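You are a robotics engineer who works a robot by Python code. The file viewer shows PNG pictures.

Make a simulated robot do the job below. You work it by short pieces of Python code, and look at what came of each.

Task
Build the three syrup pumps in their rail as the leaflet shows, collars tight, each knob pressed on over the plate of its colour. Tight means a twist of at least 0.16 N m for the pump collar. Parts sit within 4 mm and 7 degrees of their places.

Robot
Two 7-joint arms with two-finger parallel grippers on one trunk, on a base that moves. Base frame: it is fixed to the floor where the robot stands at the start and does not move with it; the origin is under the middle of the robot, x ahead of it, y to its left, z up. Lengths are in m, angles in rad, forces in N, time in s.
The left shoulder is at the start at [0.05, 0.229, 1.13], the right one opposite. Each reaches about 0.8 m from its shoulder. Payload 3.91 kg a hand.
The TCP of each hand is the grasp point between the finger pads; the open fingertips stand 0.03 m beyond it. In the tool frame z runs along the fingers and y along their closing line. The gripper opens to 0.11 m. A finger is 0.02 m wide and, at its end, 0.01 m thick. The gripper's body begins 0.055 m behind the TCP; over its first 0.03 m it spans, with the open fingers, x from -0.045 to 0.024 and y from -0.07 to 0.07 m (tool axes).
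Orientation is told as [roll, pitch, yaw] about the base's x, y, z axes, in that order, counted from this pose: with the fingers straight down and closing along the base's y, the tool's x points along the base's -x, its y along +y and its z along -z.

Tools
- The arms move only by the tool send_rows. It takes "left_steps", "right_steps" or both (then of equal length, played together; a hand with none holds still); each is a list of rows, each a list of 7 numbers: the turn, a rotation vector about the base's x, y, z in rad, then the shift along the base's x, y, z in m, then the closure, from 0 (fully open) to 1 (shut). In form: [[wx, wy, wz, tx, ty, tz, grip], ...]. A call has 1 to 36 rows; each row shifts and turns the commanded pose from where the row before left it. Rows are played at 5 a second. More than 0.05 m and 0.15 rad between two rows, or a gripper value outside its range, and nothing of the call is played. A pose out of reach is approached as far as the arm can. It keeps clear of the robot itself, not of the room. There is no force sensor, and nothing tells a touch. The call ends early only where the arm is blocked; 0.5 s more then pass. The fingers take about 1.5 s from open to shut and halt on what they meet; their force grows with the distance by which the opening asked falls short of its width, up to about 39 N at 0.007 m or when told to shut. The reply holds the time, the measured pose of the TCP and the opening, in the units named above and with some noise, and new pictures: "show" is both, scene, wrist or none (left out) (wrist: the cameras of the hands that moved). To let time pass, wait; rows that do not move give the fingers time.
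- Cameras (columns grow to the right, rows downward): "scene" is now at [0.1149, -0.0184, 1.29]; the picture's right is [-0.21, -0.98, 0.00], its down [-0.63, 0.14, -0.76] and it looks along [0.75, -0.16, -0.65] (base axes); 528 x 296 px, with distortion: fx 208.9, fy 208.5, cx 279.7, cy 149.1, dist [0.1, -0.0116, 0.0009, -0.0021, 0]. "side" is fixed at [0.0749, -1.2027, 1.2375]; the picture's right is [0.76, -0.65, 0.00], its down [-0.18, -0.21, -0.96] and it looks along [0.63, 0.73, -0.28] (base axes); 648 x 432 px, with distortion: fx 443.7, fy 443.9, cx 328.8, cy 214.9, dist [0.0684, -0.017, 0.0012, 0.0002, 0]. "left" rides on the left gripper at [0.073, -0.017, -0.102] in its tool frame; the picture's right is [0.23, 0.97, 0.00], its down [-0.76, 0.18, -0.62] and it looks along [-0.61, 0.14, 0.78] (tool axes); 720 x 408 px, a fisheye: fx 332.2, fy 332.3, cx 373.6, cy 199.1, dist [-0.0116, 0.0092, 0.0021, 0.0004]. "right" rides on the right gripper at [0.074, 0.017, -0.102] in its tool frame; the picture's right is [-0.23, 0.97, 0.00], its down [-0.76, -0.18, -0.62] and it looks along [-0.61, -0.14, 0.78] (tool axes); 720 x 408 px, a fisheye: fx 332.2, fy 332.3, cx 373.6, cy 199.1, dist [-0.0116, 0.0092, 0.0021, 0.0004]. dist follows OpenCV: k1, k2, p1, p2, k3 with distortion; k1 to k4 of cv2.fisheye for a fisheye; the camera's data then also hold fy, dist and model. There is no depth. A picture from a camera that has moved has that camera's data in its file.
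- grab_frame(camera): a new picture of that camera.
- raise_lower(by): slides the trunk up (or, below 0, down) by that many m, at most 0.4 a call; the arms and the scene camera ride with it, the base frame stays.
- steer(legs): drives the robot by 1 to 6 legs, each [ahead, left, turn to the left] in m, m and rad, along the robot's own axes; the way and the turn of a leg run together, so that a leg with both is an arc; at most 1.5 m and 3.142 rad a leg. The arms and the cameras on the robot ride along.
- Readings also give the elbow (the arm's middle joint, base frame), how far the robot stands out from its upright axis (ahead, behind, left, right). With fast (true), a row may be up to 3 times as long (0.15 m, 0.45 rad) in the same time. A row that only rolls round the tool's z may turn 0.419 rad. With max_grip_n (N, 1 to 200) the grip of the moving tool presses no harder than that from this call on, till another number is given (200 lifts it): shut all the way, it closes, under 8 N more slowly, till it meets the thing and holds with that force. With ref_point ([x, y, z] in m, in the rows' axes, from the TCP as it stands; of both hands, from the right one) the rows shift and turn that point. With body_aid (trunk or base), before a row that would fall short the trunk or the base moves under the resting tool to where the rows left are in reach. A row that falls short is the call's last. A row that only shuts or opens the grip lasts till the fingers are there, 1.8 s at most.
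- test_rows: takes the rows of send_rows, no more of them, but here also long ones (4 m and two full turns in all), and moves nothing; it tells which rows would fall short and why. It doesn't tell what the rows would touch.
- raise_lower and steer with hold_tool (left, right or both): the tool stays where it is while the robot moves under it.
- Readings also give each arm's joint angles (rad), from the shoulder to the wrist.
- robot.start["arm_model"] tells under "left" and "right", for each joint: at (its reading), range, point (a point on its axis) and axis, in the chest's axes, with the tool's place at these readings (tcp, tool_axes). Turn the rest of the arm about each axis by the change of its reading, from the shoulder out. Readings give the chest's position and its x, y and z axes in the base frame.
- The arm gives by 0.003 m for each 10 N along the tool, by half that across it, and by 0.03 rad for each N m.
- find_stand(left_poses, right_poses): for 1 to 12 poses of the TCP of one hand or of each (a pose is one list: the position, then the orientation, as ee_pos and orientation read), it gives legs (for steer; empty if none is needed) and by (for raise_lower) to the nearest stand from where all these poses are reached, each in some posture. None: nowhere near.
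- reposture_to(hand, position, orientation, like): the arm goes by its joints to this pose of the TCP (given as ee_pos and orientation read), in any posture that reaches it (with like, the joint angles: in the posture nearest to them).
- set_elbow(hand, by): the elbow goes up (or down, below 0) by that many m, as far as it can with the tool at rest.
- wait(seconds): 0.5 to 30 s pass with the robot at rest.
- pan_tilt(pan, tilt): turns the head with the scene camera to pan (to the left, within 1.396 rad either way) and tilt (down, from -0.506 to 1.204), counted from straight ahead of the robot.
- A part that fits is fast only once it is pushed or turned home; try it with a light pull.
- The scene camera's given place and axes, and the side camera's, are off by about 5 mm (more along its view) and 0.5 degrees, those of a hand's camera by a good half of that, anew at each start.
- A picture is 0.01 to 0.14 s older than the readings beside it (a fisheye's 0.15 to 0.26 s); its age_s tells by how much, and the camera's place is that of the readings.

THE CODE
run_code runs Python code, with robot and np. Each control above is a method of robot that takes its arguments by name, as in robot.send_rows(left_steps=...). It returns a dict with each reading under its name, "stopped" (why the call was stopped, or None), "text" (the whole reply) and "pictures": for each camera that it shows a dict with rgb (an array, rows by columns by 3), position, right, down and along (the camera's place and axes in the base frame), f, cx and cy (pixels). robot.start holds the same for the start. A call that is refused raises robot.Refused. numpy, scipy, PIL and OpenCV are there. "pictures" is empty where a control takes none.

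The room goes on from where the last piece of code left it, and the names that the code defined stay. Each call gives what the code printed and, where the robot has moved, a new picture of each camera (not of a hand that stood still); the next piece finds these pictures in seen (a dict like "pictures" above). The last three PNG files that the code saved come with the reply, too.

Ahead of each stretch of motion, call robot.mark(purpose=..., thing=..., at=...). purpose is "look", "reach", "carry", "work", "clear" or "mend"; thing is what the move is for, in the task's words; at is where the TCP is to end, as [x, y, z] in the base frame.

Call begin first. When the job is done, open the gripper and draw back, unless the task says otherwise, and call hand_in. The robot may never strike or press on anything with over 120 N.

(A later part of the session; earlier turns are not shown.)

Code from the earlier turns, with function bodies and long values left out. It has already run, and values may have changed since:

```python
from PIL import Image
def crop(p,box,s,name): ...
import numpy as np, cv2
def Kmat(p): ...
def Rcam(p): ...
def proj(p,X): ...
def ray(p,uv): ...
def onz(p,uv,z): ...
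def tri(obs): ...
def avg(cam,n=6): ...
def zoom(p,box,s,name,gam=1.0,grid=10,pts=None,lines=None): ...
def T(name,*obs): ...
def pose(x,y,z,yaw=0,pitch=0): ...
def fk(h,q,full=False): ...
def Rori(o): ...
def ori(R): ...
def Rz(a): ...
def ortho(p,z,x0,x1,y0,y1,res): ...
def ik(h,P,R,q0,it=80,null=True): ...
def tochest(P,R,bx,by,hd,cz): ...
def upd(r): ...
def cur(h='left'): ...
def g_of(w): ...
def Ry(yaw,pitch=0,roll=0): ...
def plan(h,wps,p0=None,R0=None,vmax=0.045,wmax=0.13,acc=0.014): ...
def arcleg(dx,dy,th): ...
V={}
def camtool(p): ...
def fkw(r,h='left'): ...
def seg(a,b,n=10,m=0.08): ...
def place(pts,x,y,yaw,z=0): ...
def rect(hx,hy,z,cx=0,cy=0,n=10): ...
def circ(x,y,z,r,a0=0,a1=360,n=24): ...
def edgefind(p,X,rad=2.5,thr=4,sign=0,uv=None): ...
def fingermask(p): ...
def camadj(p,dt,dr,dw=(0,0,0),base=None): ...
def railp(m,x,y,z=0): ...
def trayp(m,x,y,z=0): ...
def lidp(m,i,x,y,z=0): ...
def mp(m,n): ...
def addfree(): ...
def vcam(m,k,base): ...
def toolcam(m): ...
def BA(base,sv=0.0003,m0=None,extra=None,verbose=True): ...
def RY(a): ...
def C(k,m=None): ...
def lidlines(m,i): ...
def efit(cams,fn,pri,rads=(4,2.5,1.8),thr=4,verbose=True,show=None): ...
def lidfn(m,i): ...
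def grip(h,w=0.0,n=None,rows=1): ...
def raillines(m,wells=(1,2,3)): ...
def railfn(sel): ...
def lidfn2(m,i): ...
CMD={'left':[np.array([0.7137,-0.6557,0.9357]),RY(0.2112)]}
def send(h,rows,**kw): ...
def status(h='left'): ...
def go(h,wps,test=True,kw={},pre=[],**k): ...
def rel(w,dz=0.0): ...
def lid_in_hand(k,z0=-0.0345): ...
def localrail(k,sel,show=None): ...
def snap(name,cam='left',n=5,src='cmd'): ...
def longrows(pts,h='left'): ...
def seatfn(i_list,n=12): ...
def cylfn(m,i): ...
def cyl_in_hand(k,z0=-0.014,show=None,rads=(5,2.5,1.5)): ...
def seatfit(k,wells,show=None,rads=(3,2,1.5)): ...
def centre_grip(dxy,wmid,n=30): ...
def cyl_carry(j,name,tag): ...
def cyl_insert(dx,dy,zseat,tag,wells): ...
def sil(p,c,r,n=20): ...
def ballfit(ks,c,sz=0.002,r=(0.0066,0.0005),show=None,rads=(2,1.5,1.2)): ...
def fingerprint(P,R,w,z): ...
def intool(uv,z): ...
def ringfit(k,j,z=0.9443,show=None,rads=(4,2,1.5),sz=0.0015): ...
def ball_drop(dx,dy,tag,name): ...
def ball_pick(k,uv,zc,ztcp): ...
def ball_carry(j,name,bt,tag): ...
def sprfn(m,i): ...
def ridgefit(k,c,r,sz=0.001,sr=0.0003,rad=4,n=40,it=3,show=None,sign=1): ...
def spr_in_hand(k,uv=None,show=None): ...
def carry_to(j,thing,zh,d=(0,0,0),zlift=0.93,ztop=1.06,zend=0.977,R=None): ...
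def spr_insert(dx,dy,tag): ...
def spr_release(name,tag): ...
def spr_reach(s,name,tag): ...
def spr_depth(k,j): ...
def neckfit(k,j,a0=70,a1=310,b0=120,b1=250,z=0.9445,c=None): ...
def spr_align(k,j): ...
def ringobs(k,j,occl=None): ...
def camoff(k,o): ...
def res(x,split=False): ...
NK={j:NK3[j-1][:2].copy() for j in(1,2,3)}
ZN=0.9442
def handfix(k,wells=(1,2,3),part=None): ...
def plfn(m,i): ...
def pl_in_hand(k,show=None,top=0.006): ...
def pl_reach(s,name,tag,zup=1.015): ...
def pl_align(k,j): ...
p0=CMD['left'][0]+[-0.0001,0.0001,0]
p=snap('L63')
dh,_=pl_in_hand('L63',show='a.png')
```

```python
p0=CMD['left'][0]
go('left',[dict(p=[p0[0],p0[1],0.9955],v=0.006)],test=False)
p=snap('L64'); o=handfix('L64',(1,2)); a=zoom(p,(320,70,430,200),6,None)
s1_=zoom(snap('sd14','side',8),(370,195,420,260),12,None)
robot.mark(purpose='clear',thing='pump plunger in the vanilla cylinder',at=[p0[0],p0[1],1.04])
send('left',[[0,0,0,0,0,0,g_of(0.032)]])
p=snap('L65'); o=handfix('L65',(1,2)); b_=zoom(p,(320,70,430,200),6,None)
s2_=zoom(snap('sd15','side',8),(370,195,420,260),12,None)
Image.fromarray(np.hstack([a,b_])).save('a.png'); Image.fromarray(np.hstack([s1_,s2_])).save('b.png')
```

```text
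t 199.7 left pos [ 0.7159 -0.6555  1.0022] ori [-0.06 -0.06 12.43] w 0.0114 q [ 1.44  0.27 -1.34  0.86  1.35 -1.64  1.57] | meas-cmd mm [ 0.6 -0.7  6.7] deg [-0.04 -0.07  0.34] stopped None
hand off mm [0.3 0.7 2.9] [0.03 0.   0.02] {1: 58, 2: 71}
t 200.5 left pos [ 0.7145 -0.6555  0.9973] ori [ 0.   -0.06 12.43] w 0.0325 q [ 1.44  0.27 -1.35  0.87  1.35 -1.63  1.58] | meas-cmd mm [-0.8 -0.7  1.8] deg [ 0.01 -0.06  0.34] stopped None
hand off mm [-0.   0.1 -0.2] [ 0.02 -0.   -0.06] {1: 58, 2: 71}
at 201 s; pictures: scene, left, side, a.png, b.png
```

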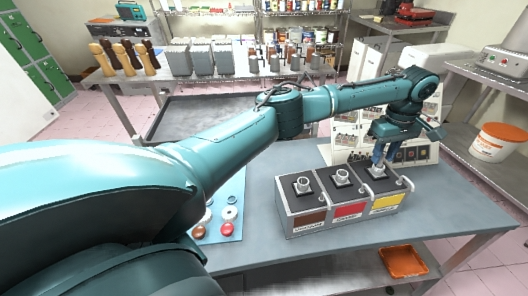

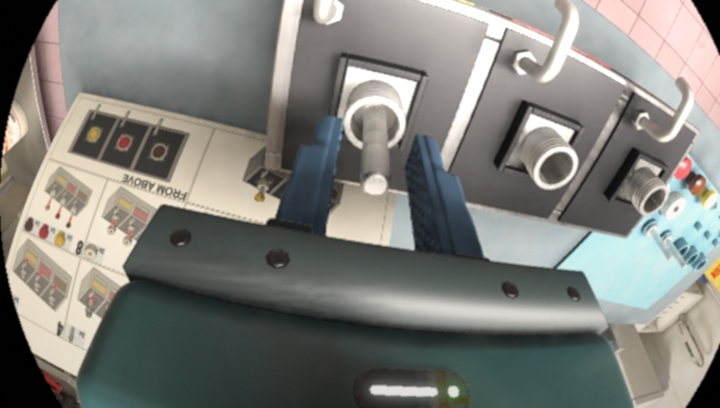

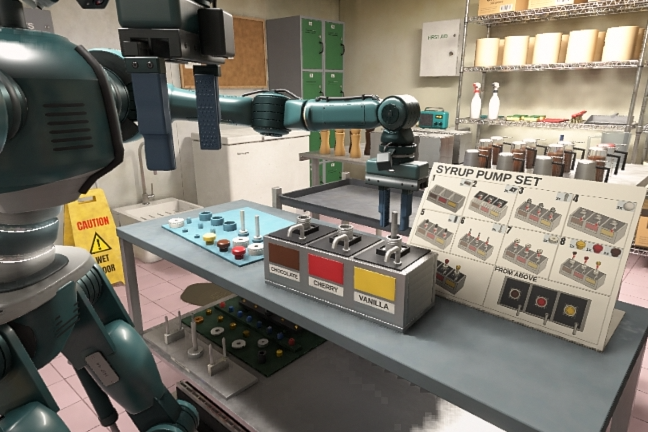

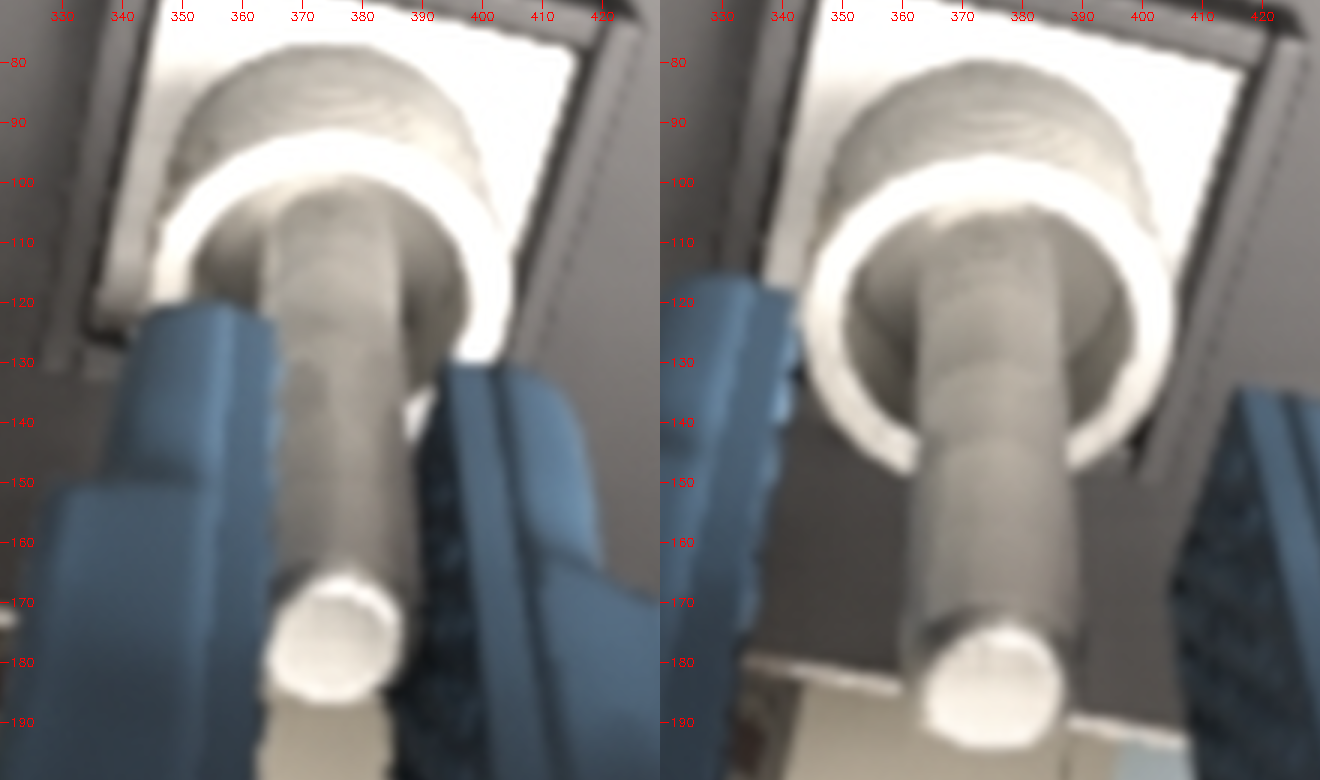

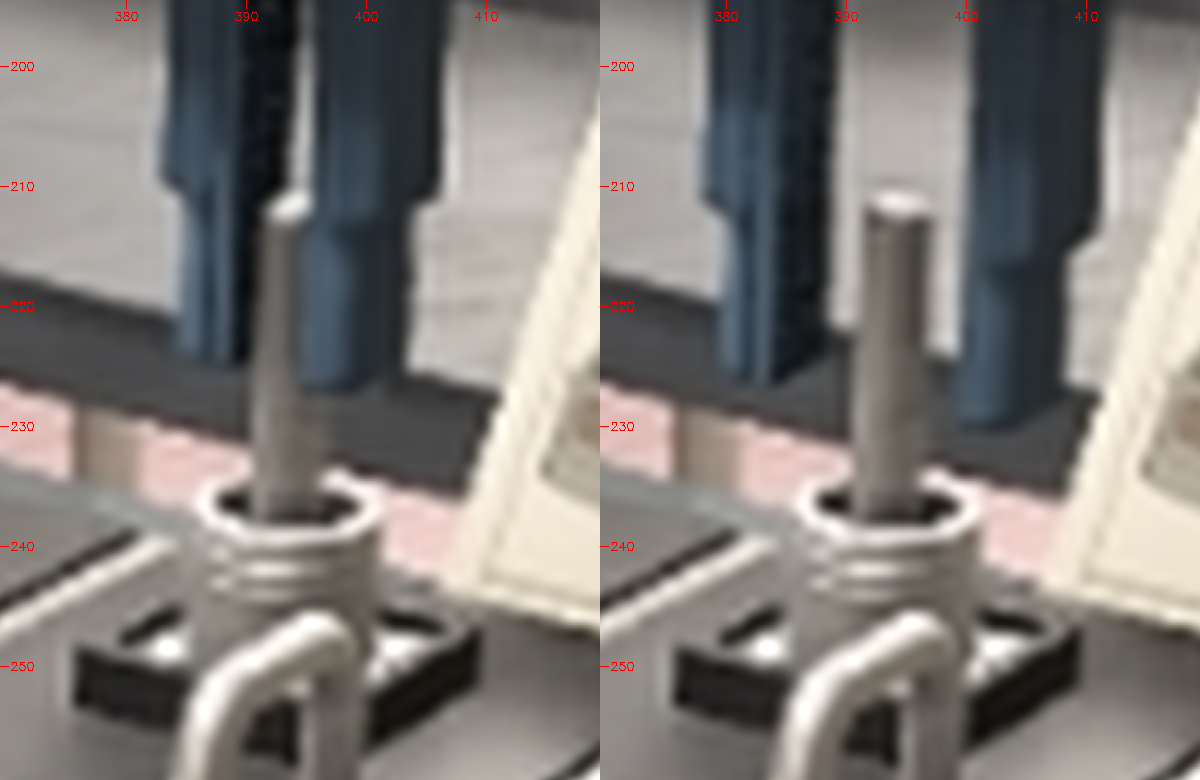

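```python
def pl_reach(s,name,tag):
    p0=CMD['left'][0]
    robot.mark(purpose='reach',thing='pump plunger (%s one on the tray)'%name,at=[*s,0.878])
    go('left',[dict(p=[p0[0],p0[1],1.032],b=0,v=0.02),dict(p=[p0[0],p0[1],1.055],b=0.02),dict(p=[0.69,-0.36,1.03],R=Ry(8),b=0.08),dict(p=[s[0],s[1],0.985],R=Ry(5),w=0.032,b=0.04),dict(p=[*s,0.92],b=0),dict(p=[*s,0.878],v=0.012)])
    p=snap(tag); return pl_in_hand(tag,show='b.png')
def pl_fetch(s,nm,j,name,tag):
    dh,dt=pl_reach(s,nm,tag); d=(dh+dt)/2; assert np.hypot(*d[:2])<0.003
    centre_grip((V[tag]['Rt']@[d[0],d[1]-0.0002,0])[:2],0.024,n=20)
    p=snap(tag+'g'); dh,_=pl_in_hand(tag+'g'); assert 0.008<p['w']<0.013
    carry_to(j,'pump plunger into the %s cylinder'%name,1.0325,d=[dh[0]+0.0003,dh[1],0],zlift=0.90,ztop=1.058,zend=0.999)
    p=snap(tag+'h'); e=pl_align(tag+'h',j)
    u=proj(C('sd'),[[*NK[j],0.96]])[0]; zoom(snap(tag+'s','side',8),(u[0]-25,u[1]-35,u[0]+25,u[1]+22),15,'c.png')
    return e
e=pl_fetch(np.array([0.7186,-0.1355]),'middle',2,'cherry','L66')
```

```text
t 205.3 left pos [ 0.7178 -0.1357  0.8794] ori [-0.29  0.17  5.33] w 0.0325 q [ 1.02  1.82 -1.61  1.94  1.49 -0.98  1.01] | meas-cmd mm [-0.8 -0.2  1.4] deg [-0.3   0.15  0.33] stopped None
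head in tool [ 0.0008 -0.0003  0.0697] top in tool [ 0.0013 -0.0002  0.006 ]
t 206.8 left pos [ 0.7172 -0.1366  0.88  ] ori [-0.17  0.06  5.33] w 0.0113 q [ 1.02  1.82 -1.61  1.94  1.48 -0.98  1.02] | meas-cmd mm [-0.4 -0.6  2. ] deg [-0.18  0.04  0.33] stopped None
head in tool [-0.0012  0.0001  0.0697] top in tool None
t 211.0 left pos [ 0.6901 -0.5422  1.034 ] ori [-0.11  0.   12.43] w 0.0113 q [ 1.38  0.68 -1.23  1.53  1.41 -1.78  1.81] | meas-cmd mm [0.6 0.4 1.5] deg [-0.11 -0.02  0.34] stopped None
head in tool [-0.0009  0.0002  0.0697] top in tool None
hand off mm [0.  0.2 2. ] [ 0.    0.01 -0.23] {1: 69, 2: 37, 3: 43}
x=0.6894(0.1) y=-0.5429(0.1) | n 42 med 0.37
neck-head [-0.001  -0.0006] by handfix [-0.0006 -0.0005]
at 211 s; pictures: scene, left, side, b.png, a.png, c.png
```

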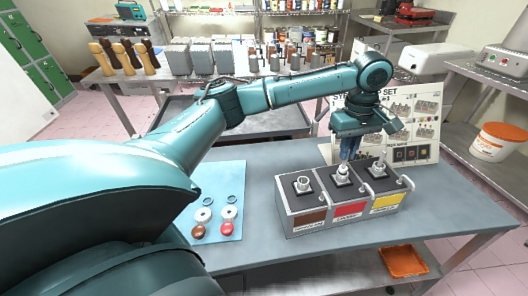

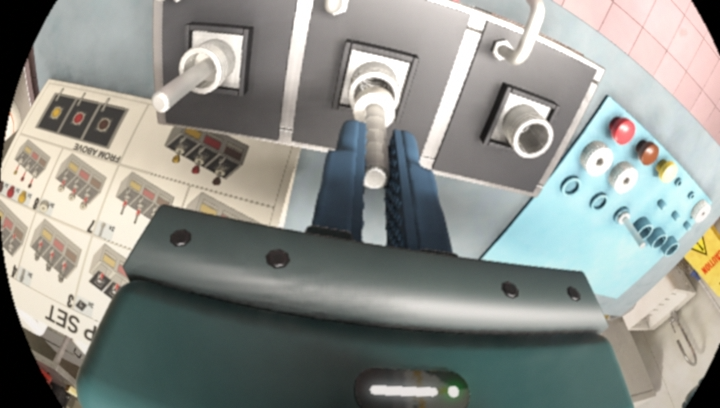

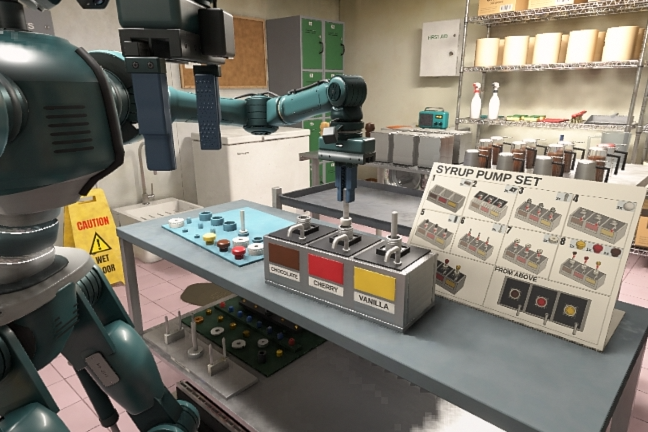

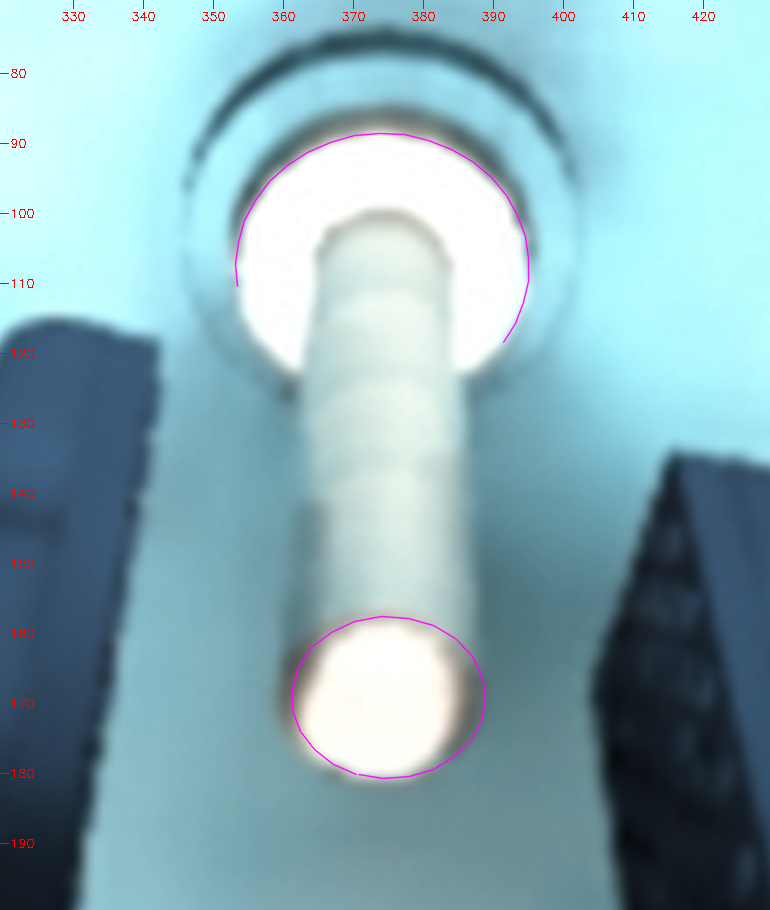

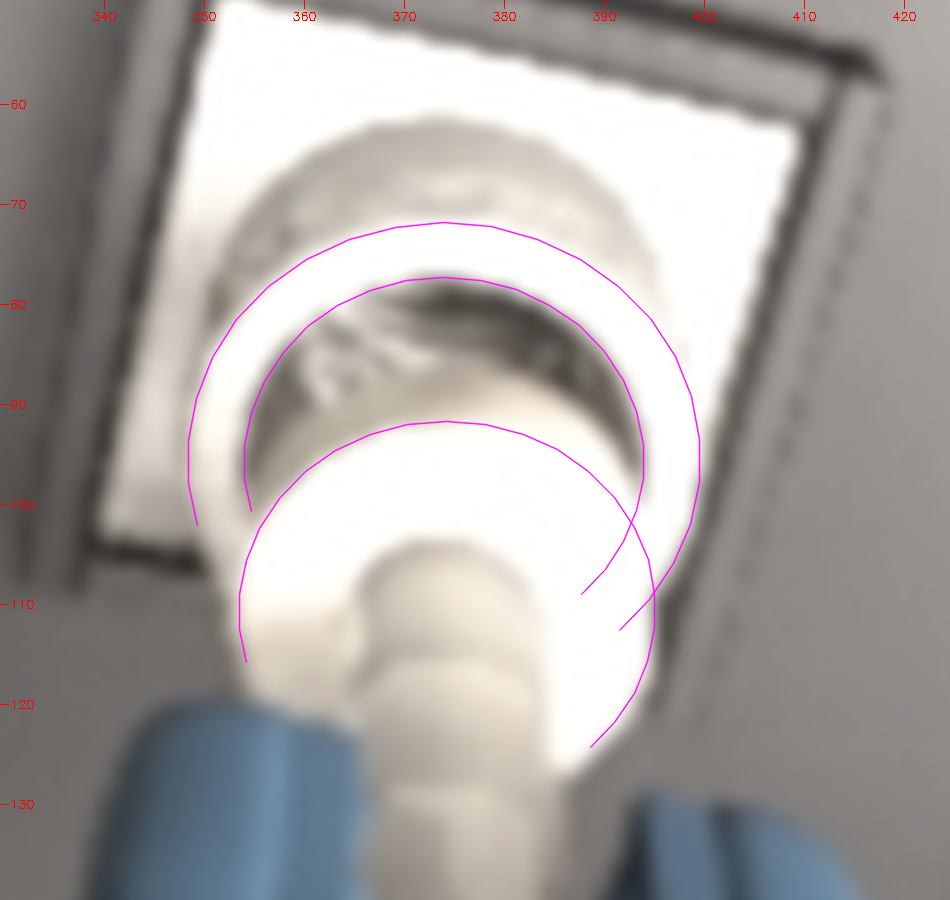

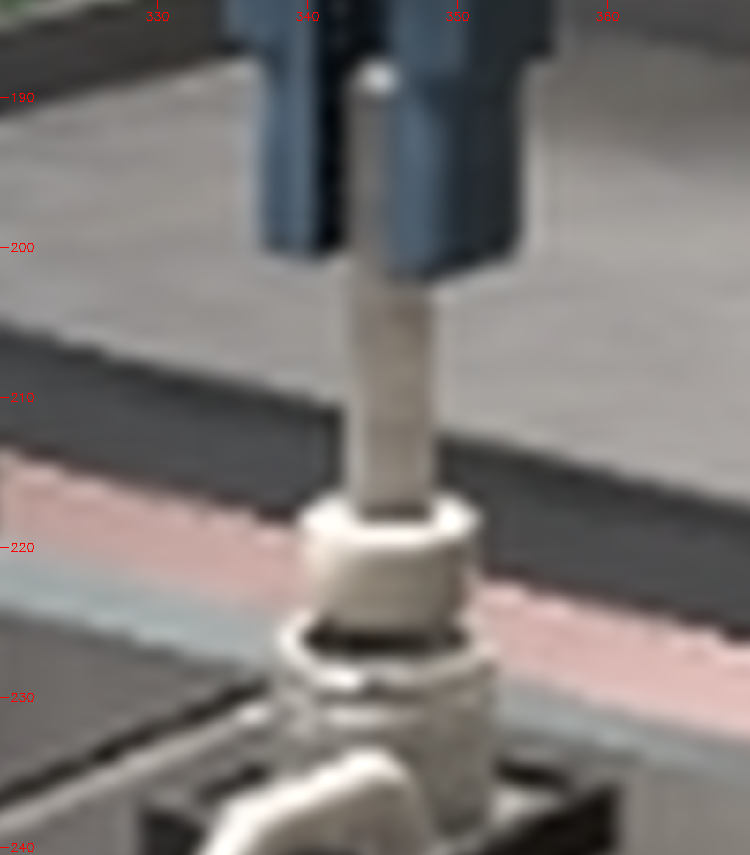

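```python
def patchshift(k1,k2,box=(362,160,390,190)):
    a=V[k1]['rgb'].astype(np.float32).mean(2); b=V[k2]['rgb'].astype(np.float32).mean(2); x0,y0,x1,y1=box
    r=cv2.matchTemplate(b[y0-12:y1+14,x0-5:x1+5],a[y0:y1,x0:x1],cv2.TM_CCOEFF_NORMED); iy,ix=np.unravel_index(r.argmax(),r.shape); return ix-5,iy-12,float(r.max())
def pl_insert(dx,dy,j,name,tag,k0):
    p0=CMD['left'][0]+[dx,dy,0]
    go('left',[dict(p=[p0[0],p0[1],p0[2]-0.003],v=0.003,b=0.001),dict(p=[p0[0],p0[1],1.0165],v=0.004)],test=False)
    p=snap(tag+'e'); o=handfix(tag+'e'); sh=patchshift(k0,tag+'e'); print('rod shift',sh); zoom(p,(320,70,430,200),6,'a.png')
    assert p['tcp'][2]+o[2]<1.0205 and abs(sh[1])<=1
    go('left',[dict(p=[p0[0],p0[1],0.9965],v=0.006)],test=False)
    robot.mark(purpose='clear',thing='pump plunger in the %s cylinder'%name,at=[p0[0],p0[1],1.04])
    send('left',[[0,0,0,0,0,0,g_of(0.032)]])
    p=snap(tag); o=handfix(tag); zoom(p,(320,70,430,210),6,'b.png')
    zoom(snap(tag+'s','side',8),(280,185,430,265),9,'c.png')
pl_insert(-0.0005,-0.0005,2,'cherry','L67','L66h')
```

```text
t 212.4 left pos [ 0.689  -0.5425  1.0182] ori [-0.11  0.   12.43] w 0.0113 q [ 1.35  0.68 -1.24  1.53  1.39 -1.75  1.81] | meas-cmd mm [-0.   0.6  1.7] deg [-0.11 -0.02  0.34] stopped None
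hand off mm [-0.4  0.   0.7] [ 0.01  0.01 -0.26] {1: 71, 2: 31, 3: 47}
rod shift (np.int64(0), np.int64(0), 0.9977316856384277)
t 213.7 left pos [ 0.6889 -0.5431  1.0024] ori [-0.23  0.11 12.38] w 0.0113 q [ 1.32  0.69 -1.26  1.54  1.37 -1.71  1.81] | meas-cmd mm [-0.1 -0.   5.9] deg [-0.25  0.06  0.29] stopped None
t 214.6 left pos [ 0.689  -0.5425  0.9979] ori [-0.17  0.11 12.38] w 0.0325 q [ 1.32  0.69 -1.26  1.54  1.37 -1.7   1.81] | meas-cmd mm [-0.   0.6  1.4] deg [-0.19  0.08  0.29] stopped None
hand off mm [-0.3  0.5 -0.6] [ 0.03  0.01 -0.19] {1: 71, 2: 40, 3: 49}
at 215 s; pictures: scene, left, side, a.png, b.png, c.png
```

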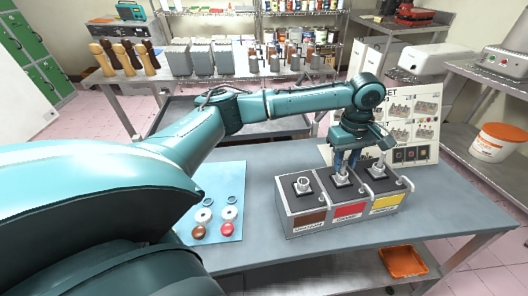

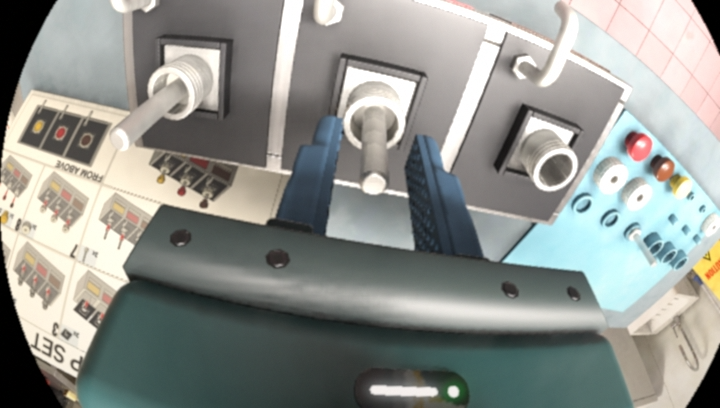

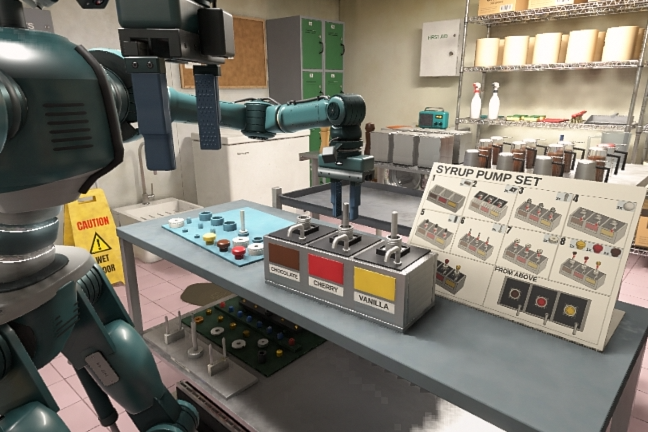

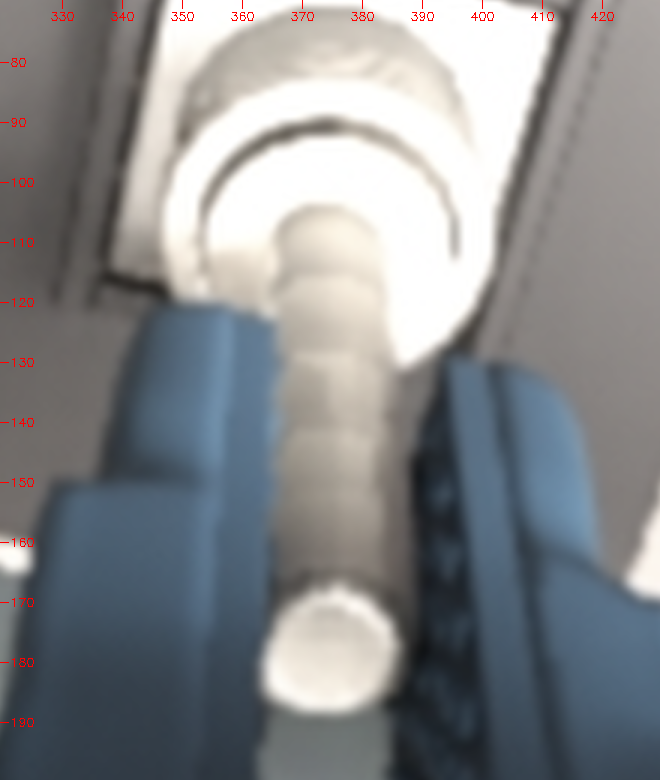

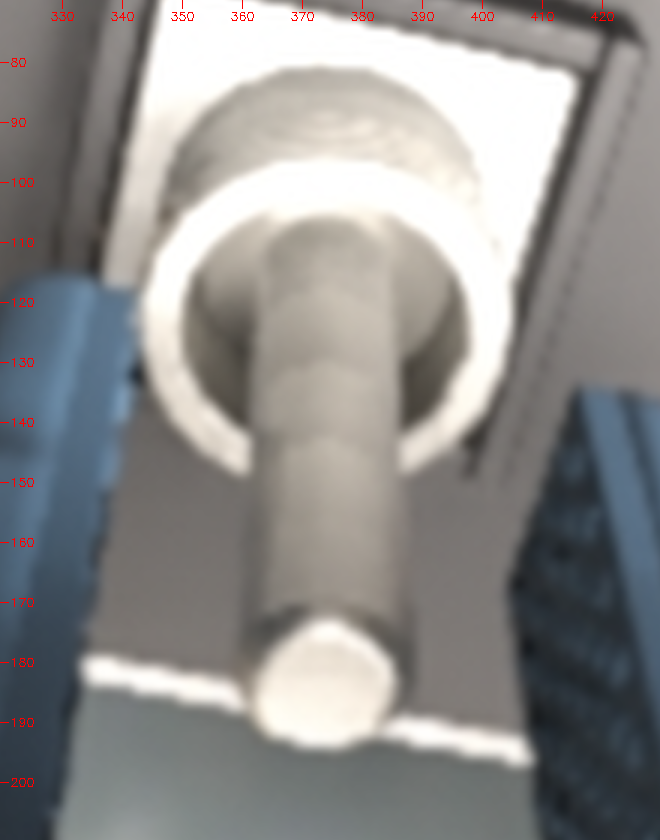

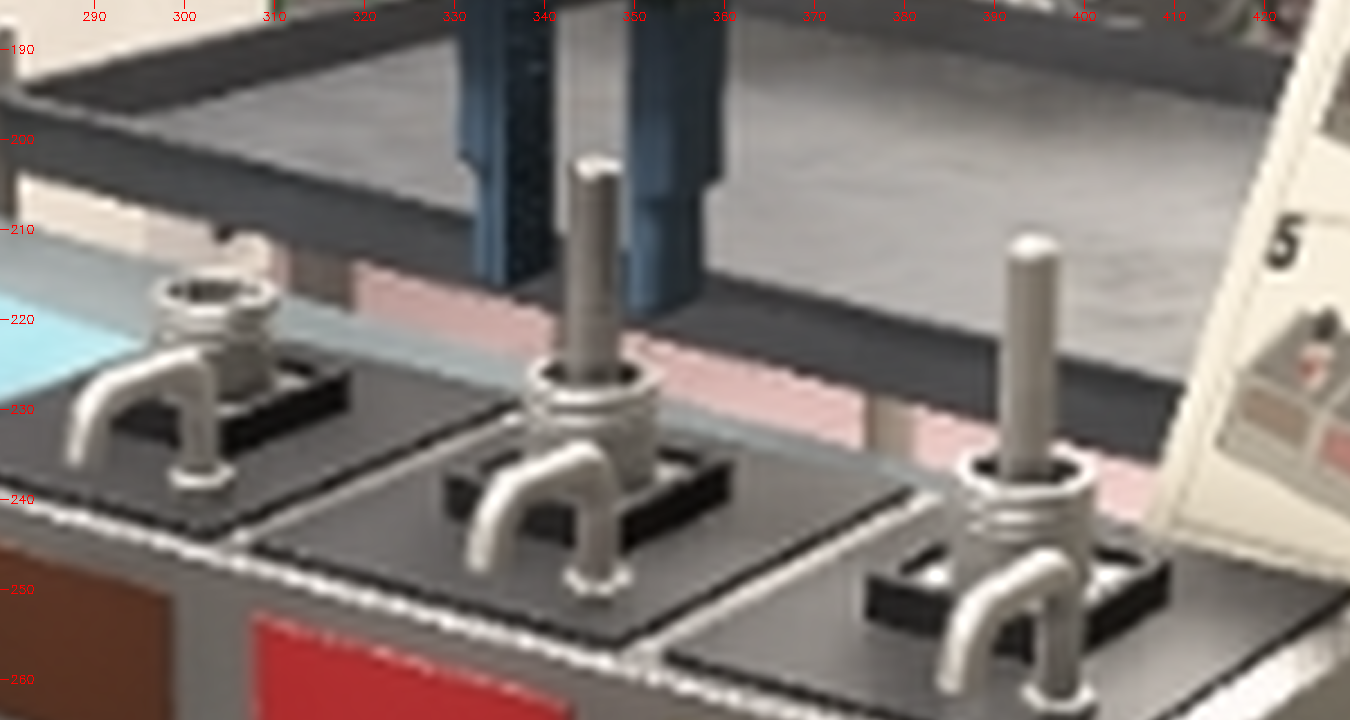

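```python
e=pl_fetch(np.array([0.7146,-0.0600]),'left',1,'chocolate','L68')
```

```text
t 219.1 left pos [ 0.7134 -0.0591  0.8792] ori [-0.29  0.    5.39] w 0.0325 q [ 1.1   1.96 -1.77  1.87  1.57 -0.92  0.76] | meas-cmd mm [-1.2  0.9  1.2] deg [-0.29 -0.03  0.39] stopped None
head in tool [ 0.0005 -0.001   0.0697] top in tool [ 0.001  -0.0016  0.006 ]
t 220.6 left pos [ 0.7133 -0.0618  0.8801] ori [-0.23 -0.06  5.16] w 0.0112 q [ 1.1   1.96 -1.76  1.87  1.57 -0.92  0.76] | meas-cmd mm [-0.7 -0.3  2.1] deg [-0.22 -0.08  0.16] stopped None
head in tool [-0.0015  0.0002  0.0697] top in tool None
t 224.6 left pos [ 0.6644 -0.4281  1.034 ] ori [-0.11 -0.23 11.92] w 0.0112 q [ 1.21  1.03 -1.09  1.97  1.46 -1.8   1.88] | meas-cmd mm [0.2 1.5 1.5] deg [-0.06 -0.25 -0.17] stopped None
head in tool [-0.0012  0.0004  0.0697] top in tool None
hand off mm [-0.   0.5  2.1] [-0.03 -0.   -0.2 ] {1: 32, 2: 47, 3: 46}
x=0.6649(0.1) y=-0.4296(0.1) | n 31 med 0.26
neck-head [-0.0007 -0.0008] by handfix [-0.0008 -0.0011]
at 225 s; pictures: scene, left, side, b.png, a.png, c.png
```

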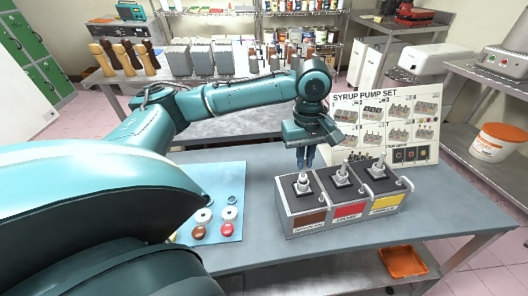

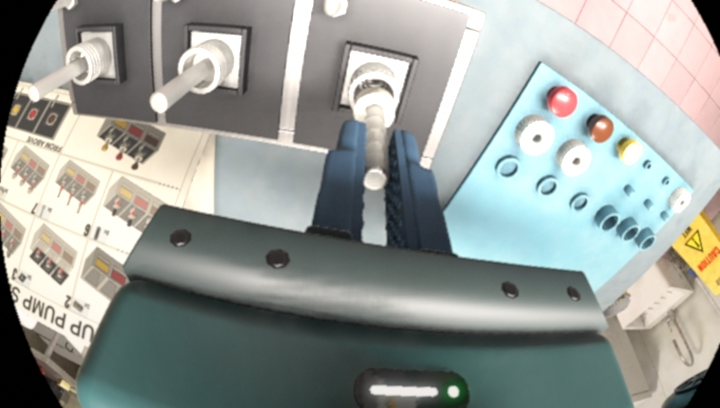

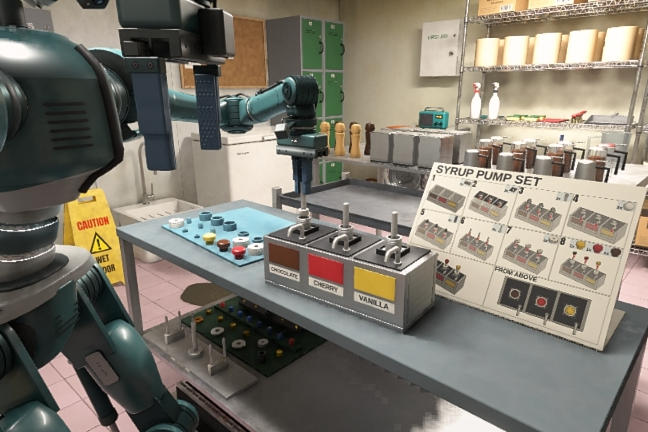

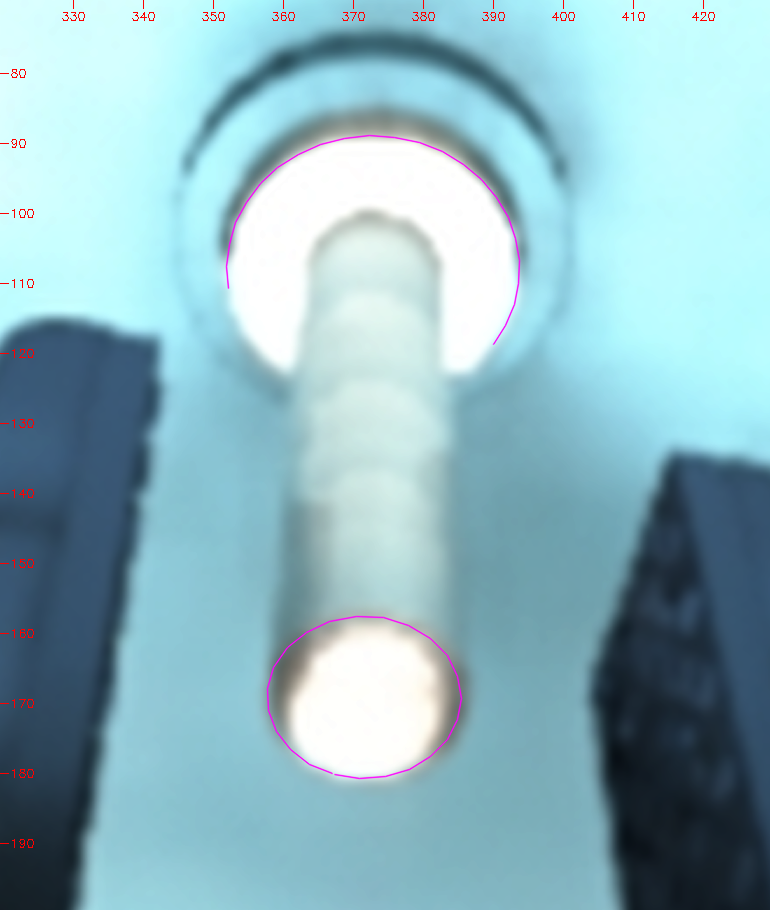

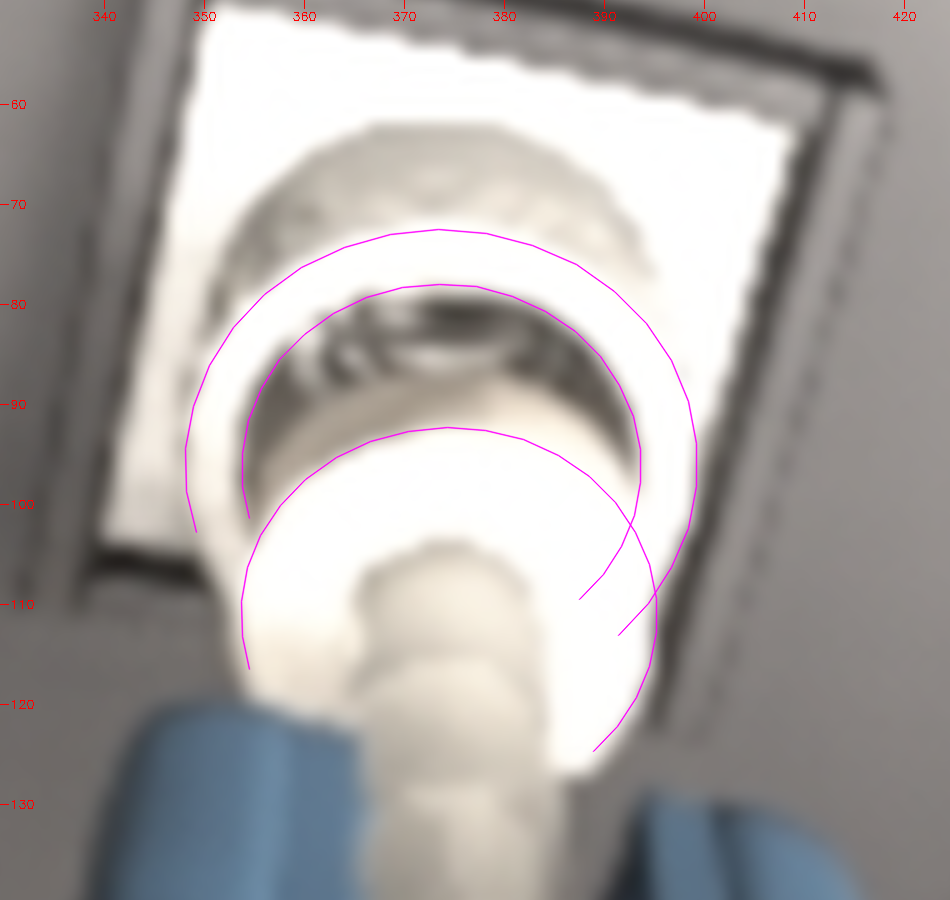

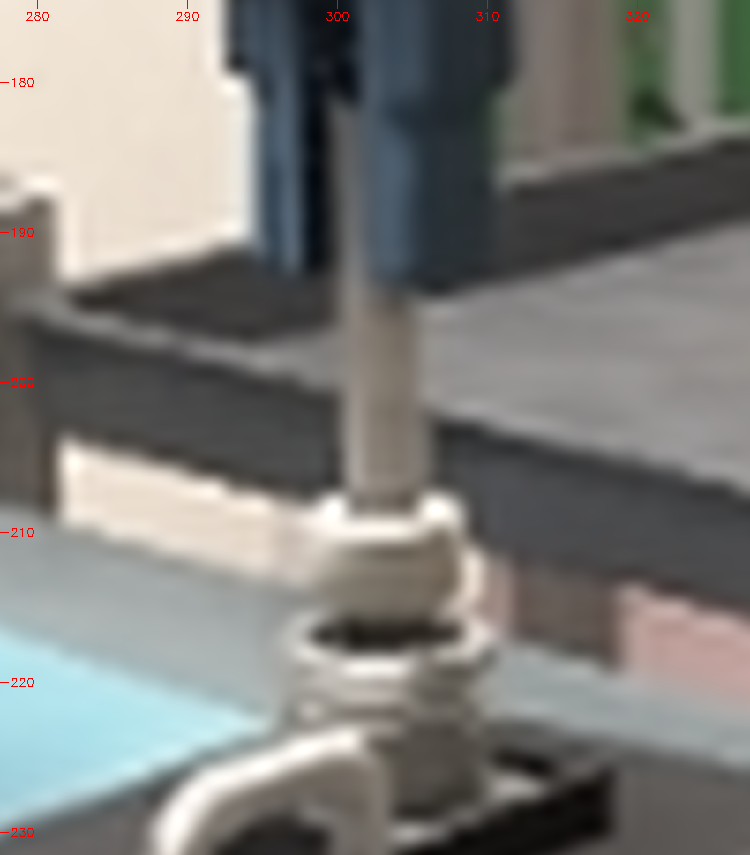

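```python
pl_insert(-0.0004,-0.0009,1,'chocolate','L69','L68h')
```

```text
t 226.0 left pos [ 0.6627 -0.4301  1.0184] ori [-0.23 -0.23 11.92] w 0.0112 q [ 1.2   1.03 -1.12  1.97  1.44 -1.75  1.87] | meas-cmd mm [-1.1  0.4  1.9] deg [-0.18 -0.27 -0.17] stopped None
hand off mm [0.2 0.5 1.1] [-0.05 -0.01 -0.09] {1: 31, 2: 50, 3: 52}
rod shift (np.int64(0), np.int64(0), 0.9985912442207336)
t 227.1 left pos [ 0.6633 -0.4295  1.0025] ori [-0.4  -0.23 12.03] w 0.0112 q [ 1.16  1.03 -1.14  1.97  1.41 -1.72  1.87] | meas-cmd mm [-0.5  1.   6. ] deg [-0.34 -0.31 -0.06] stopped None
t 227.9 left pos [ 0.6636 -0.4307  0.9982] ori [-0.17  0.06 11.97] w 0.0322 q [ 1.16  1.03 -1.14  1.97  1.4  -1.71  1.87] | meas-cmd mm [-0.2 -0.2  1.7] deg [-0.18  0.02 -0.11] stopped None
hand off mm [-0.3  0.7 -0.8] [-0.    0.   -0.06] {1: 39, 2: 53, 3: 34}
at 228 s; pictures: scene, left, side, a.png, b.png, c.png
```

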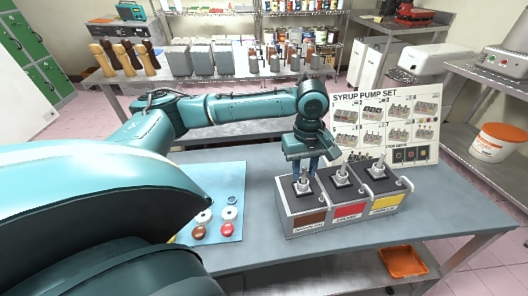

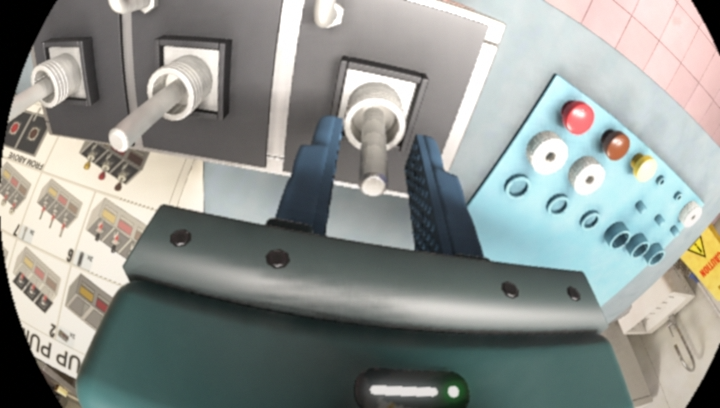

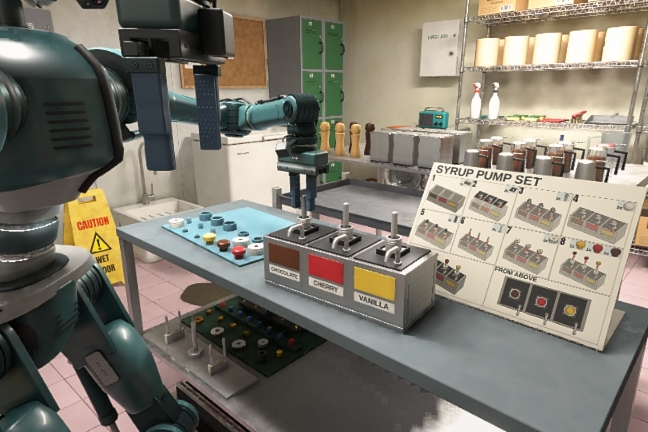

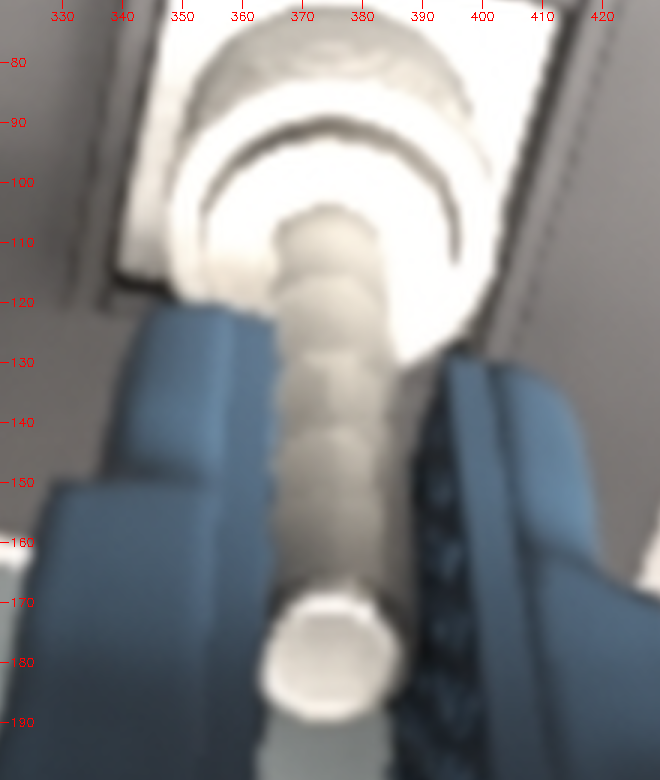

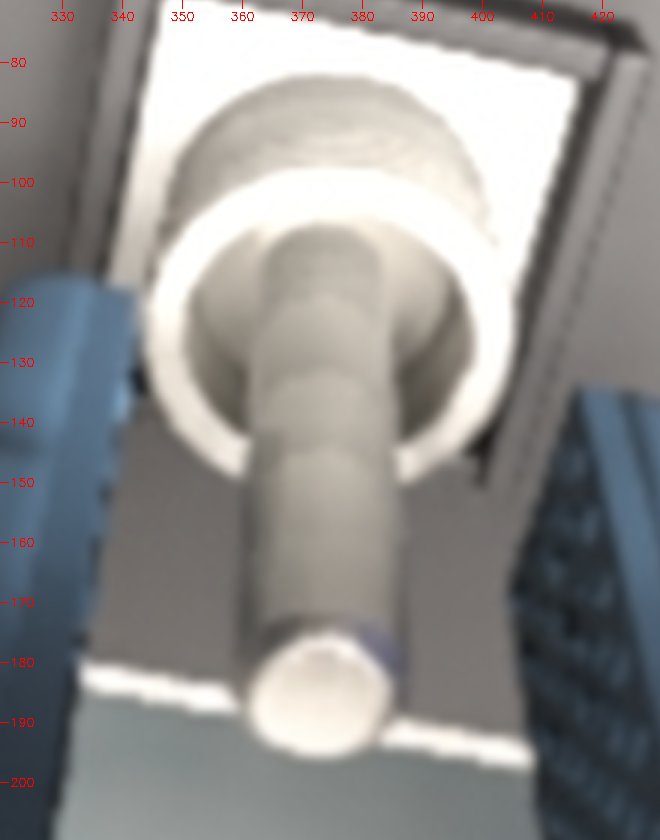

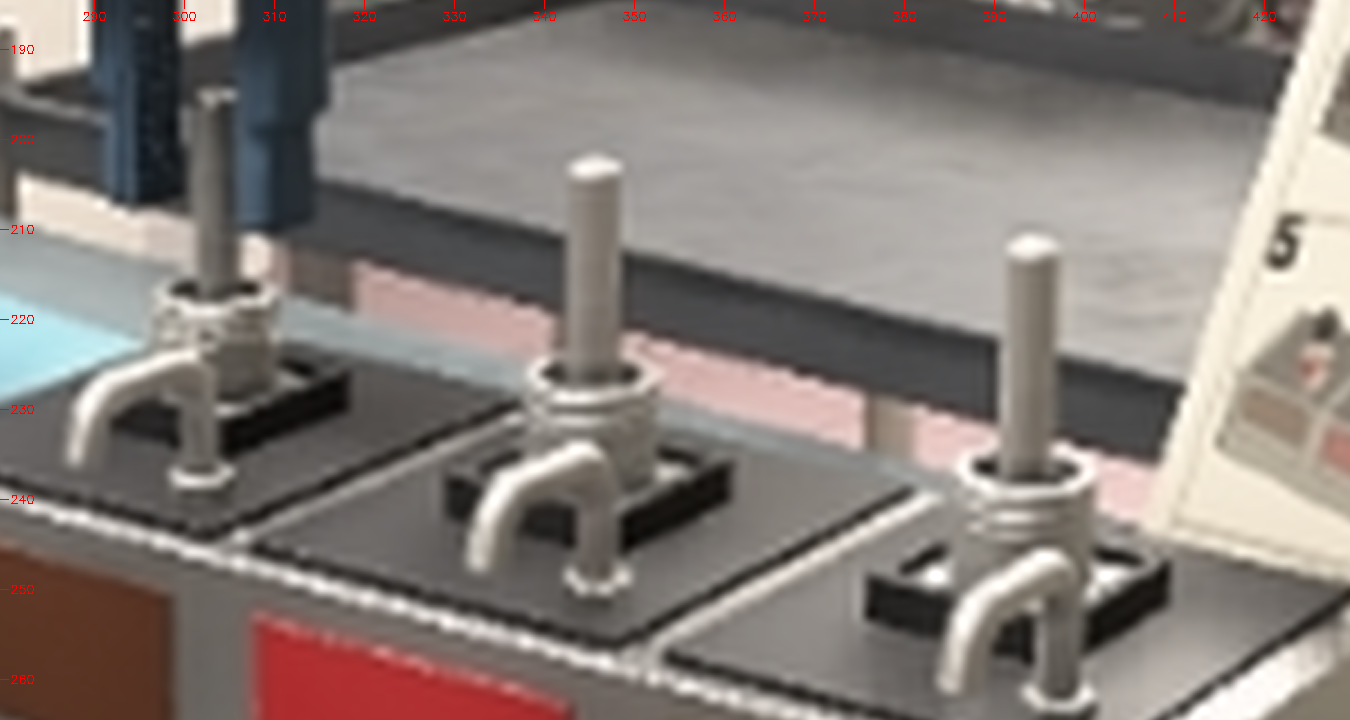

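```python
CC={}
def Cf(k,wells=(1,2,3)):
    if k not in CC: CC[k]=camoff(k,handfix(k,wells))
    return CC[k]
def rodsides(p,x,y,z0,z1,r,n=8):
    v=np.array([x,y])-p['position'][:2]; D=np.linalg.norm(v); v/=D; t=np.array([-v[1],v[0]]); out=[]
    for s in(1,-1):
        q=np.array([x,y])+s*r*t*np.sqrt(1-(r/D)**2)-v*r*r/D; out.append(seg((*q,z0),(*q,z1),n))
    return out
def rodfar(p,x,y,z,r,half=75,n=12):
    v=np.array([x,y])-p['position'][:2]; a=np.degrees(np.arctan2(v[1],v[0])); return circ(x,y,z,r,a-half,a+half,n)
RT={}
for j,ks in [(3,['L65','L67','L66h','L69','L68h']),(2,['L67','L69','L68h']),(1,['L69'])]:
    cs=[Cf(k) for k in ks]
    RT[j]=efit(cs,lambda m,i:rodsides(cs[i],m['x'],m['y'],m['z']-0.014,m['z']-0.001,m['r'])+[rodfar(cs[i],m['x'],m['y'],m['z'],m['rt'])],dict(x=(NK[j][0],.002),y=(NK[j][1],.002),z=(0.9935 if j==3 else RT[3]['z'],.002 if j==3 else .0003),r=(.0056,.0004),rt=(.005,.0004)),rads=(3,2,1.5),show='r%d.png'%j)
    print(j,'rod-neck',np.round((np.array([RT[j]['x'],RT[j]['y']])-NK[j])*1e3,2))
sp=onz(Cf('L67'),(525,68),0.912); print('spout base rel',sp[:2]-NK[1],np.linalg.norm(sp[:2]-NK[1]))
```

```text
hand off mm [-0.6 -0.  -0.4] [ 0.05  0.01 -0.28] {1: 58, 2: 71, 3: 48}
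hand off mm [-0.3  0.5 -0.6] [ 0.03  0.01 -0.19] {1: 71, 2: 40, 3: 49}
hand off mm [0.  0.2 2. ] [ 0.    0.01 -0.23] {1: 69, 2: 37, 3: 43}
hand off mm [-0.3  0.7 -0.8] [-0.    0.   -0.06] {1: 39, 2: 53, 3: 34}
hand off mm [-0.   0.5  2.1] [-0.03 -0.   -0.2 ] {1: 32, 2: 47, 3: 46}
x=0.7157(0.1) y=-0.6544(0.0) z=0.9955(0.2) r=0.0060(0.0) rt=0.0047(0.1) | n 96 med 0.28
3 rod-neck [0.82 0.42]
x=0.6902(0.1) y=-0.5421(0.0) z=0.9949(0.2) r=0.0059(0.0) rt=0.0055(0.1) | n 75 med 0.18
2 rod-neck [0.31 0.48]
x=0.6654(0.3) y=-0.4296(0.2) z=0.9955(0.3) r=0.0059(0.1) rt=0.0051(0.2) | n 22 med 0.10
1 rod-neck [ 0.69 -0.19]
spout base rel [-0.039  -0.0418] 0.05717249873674262
at 228 s; pictures: r3.png, r2.png, r1.png
```

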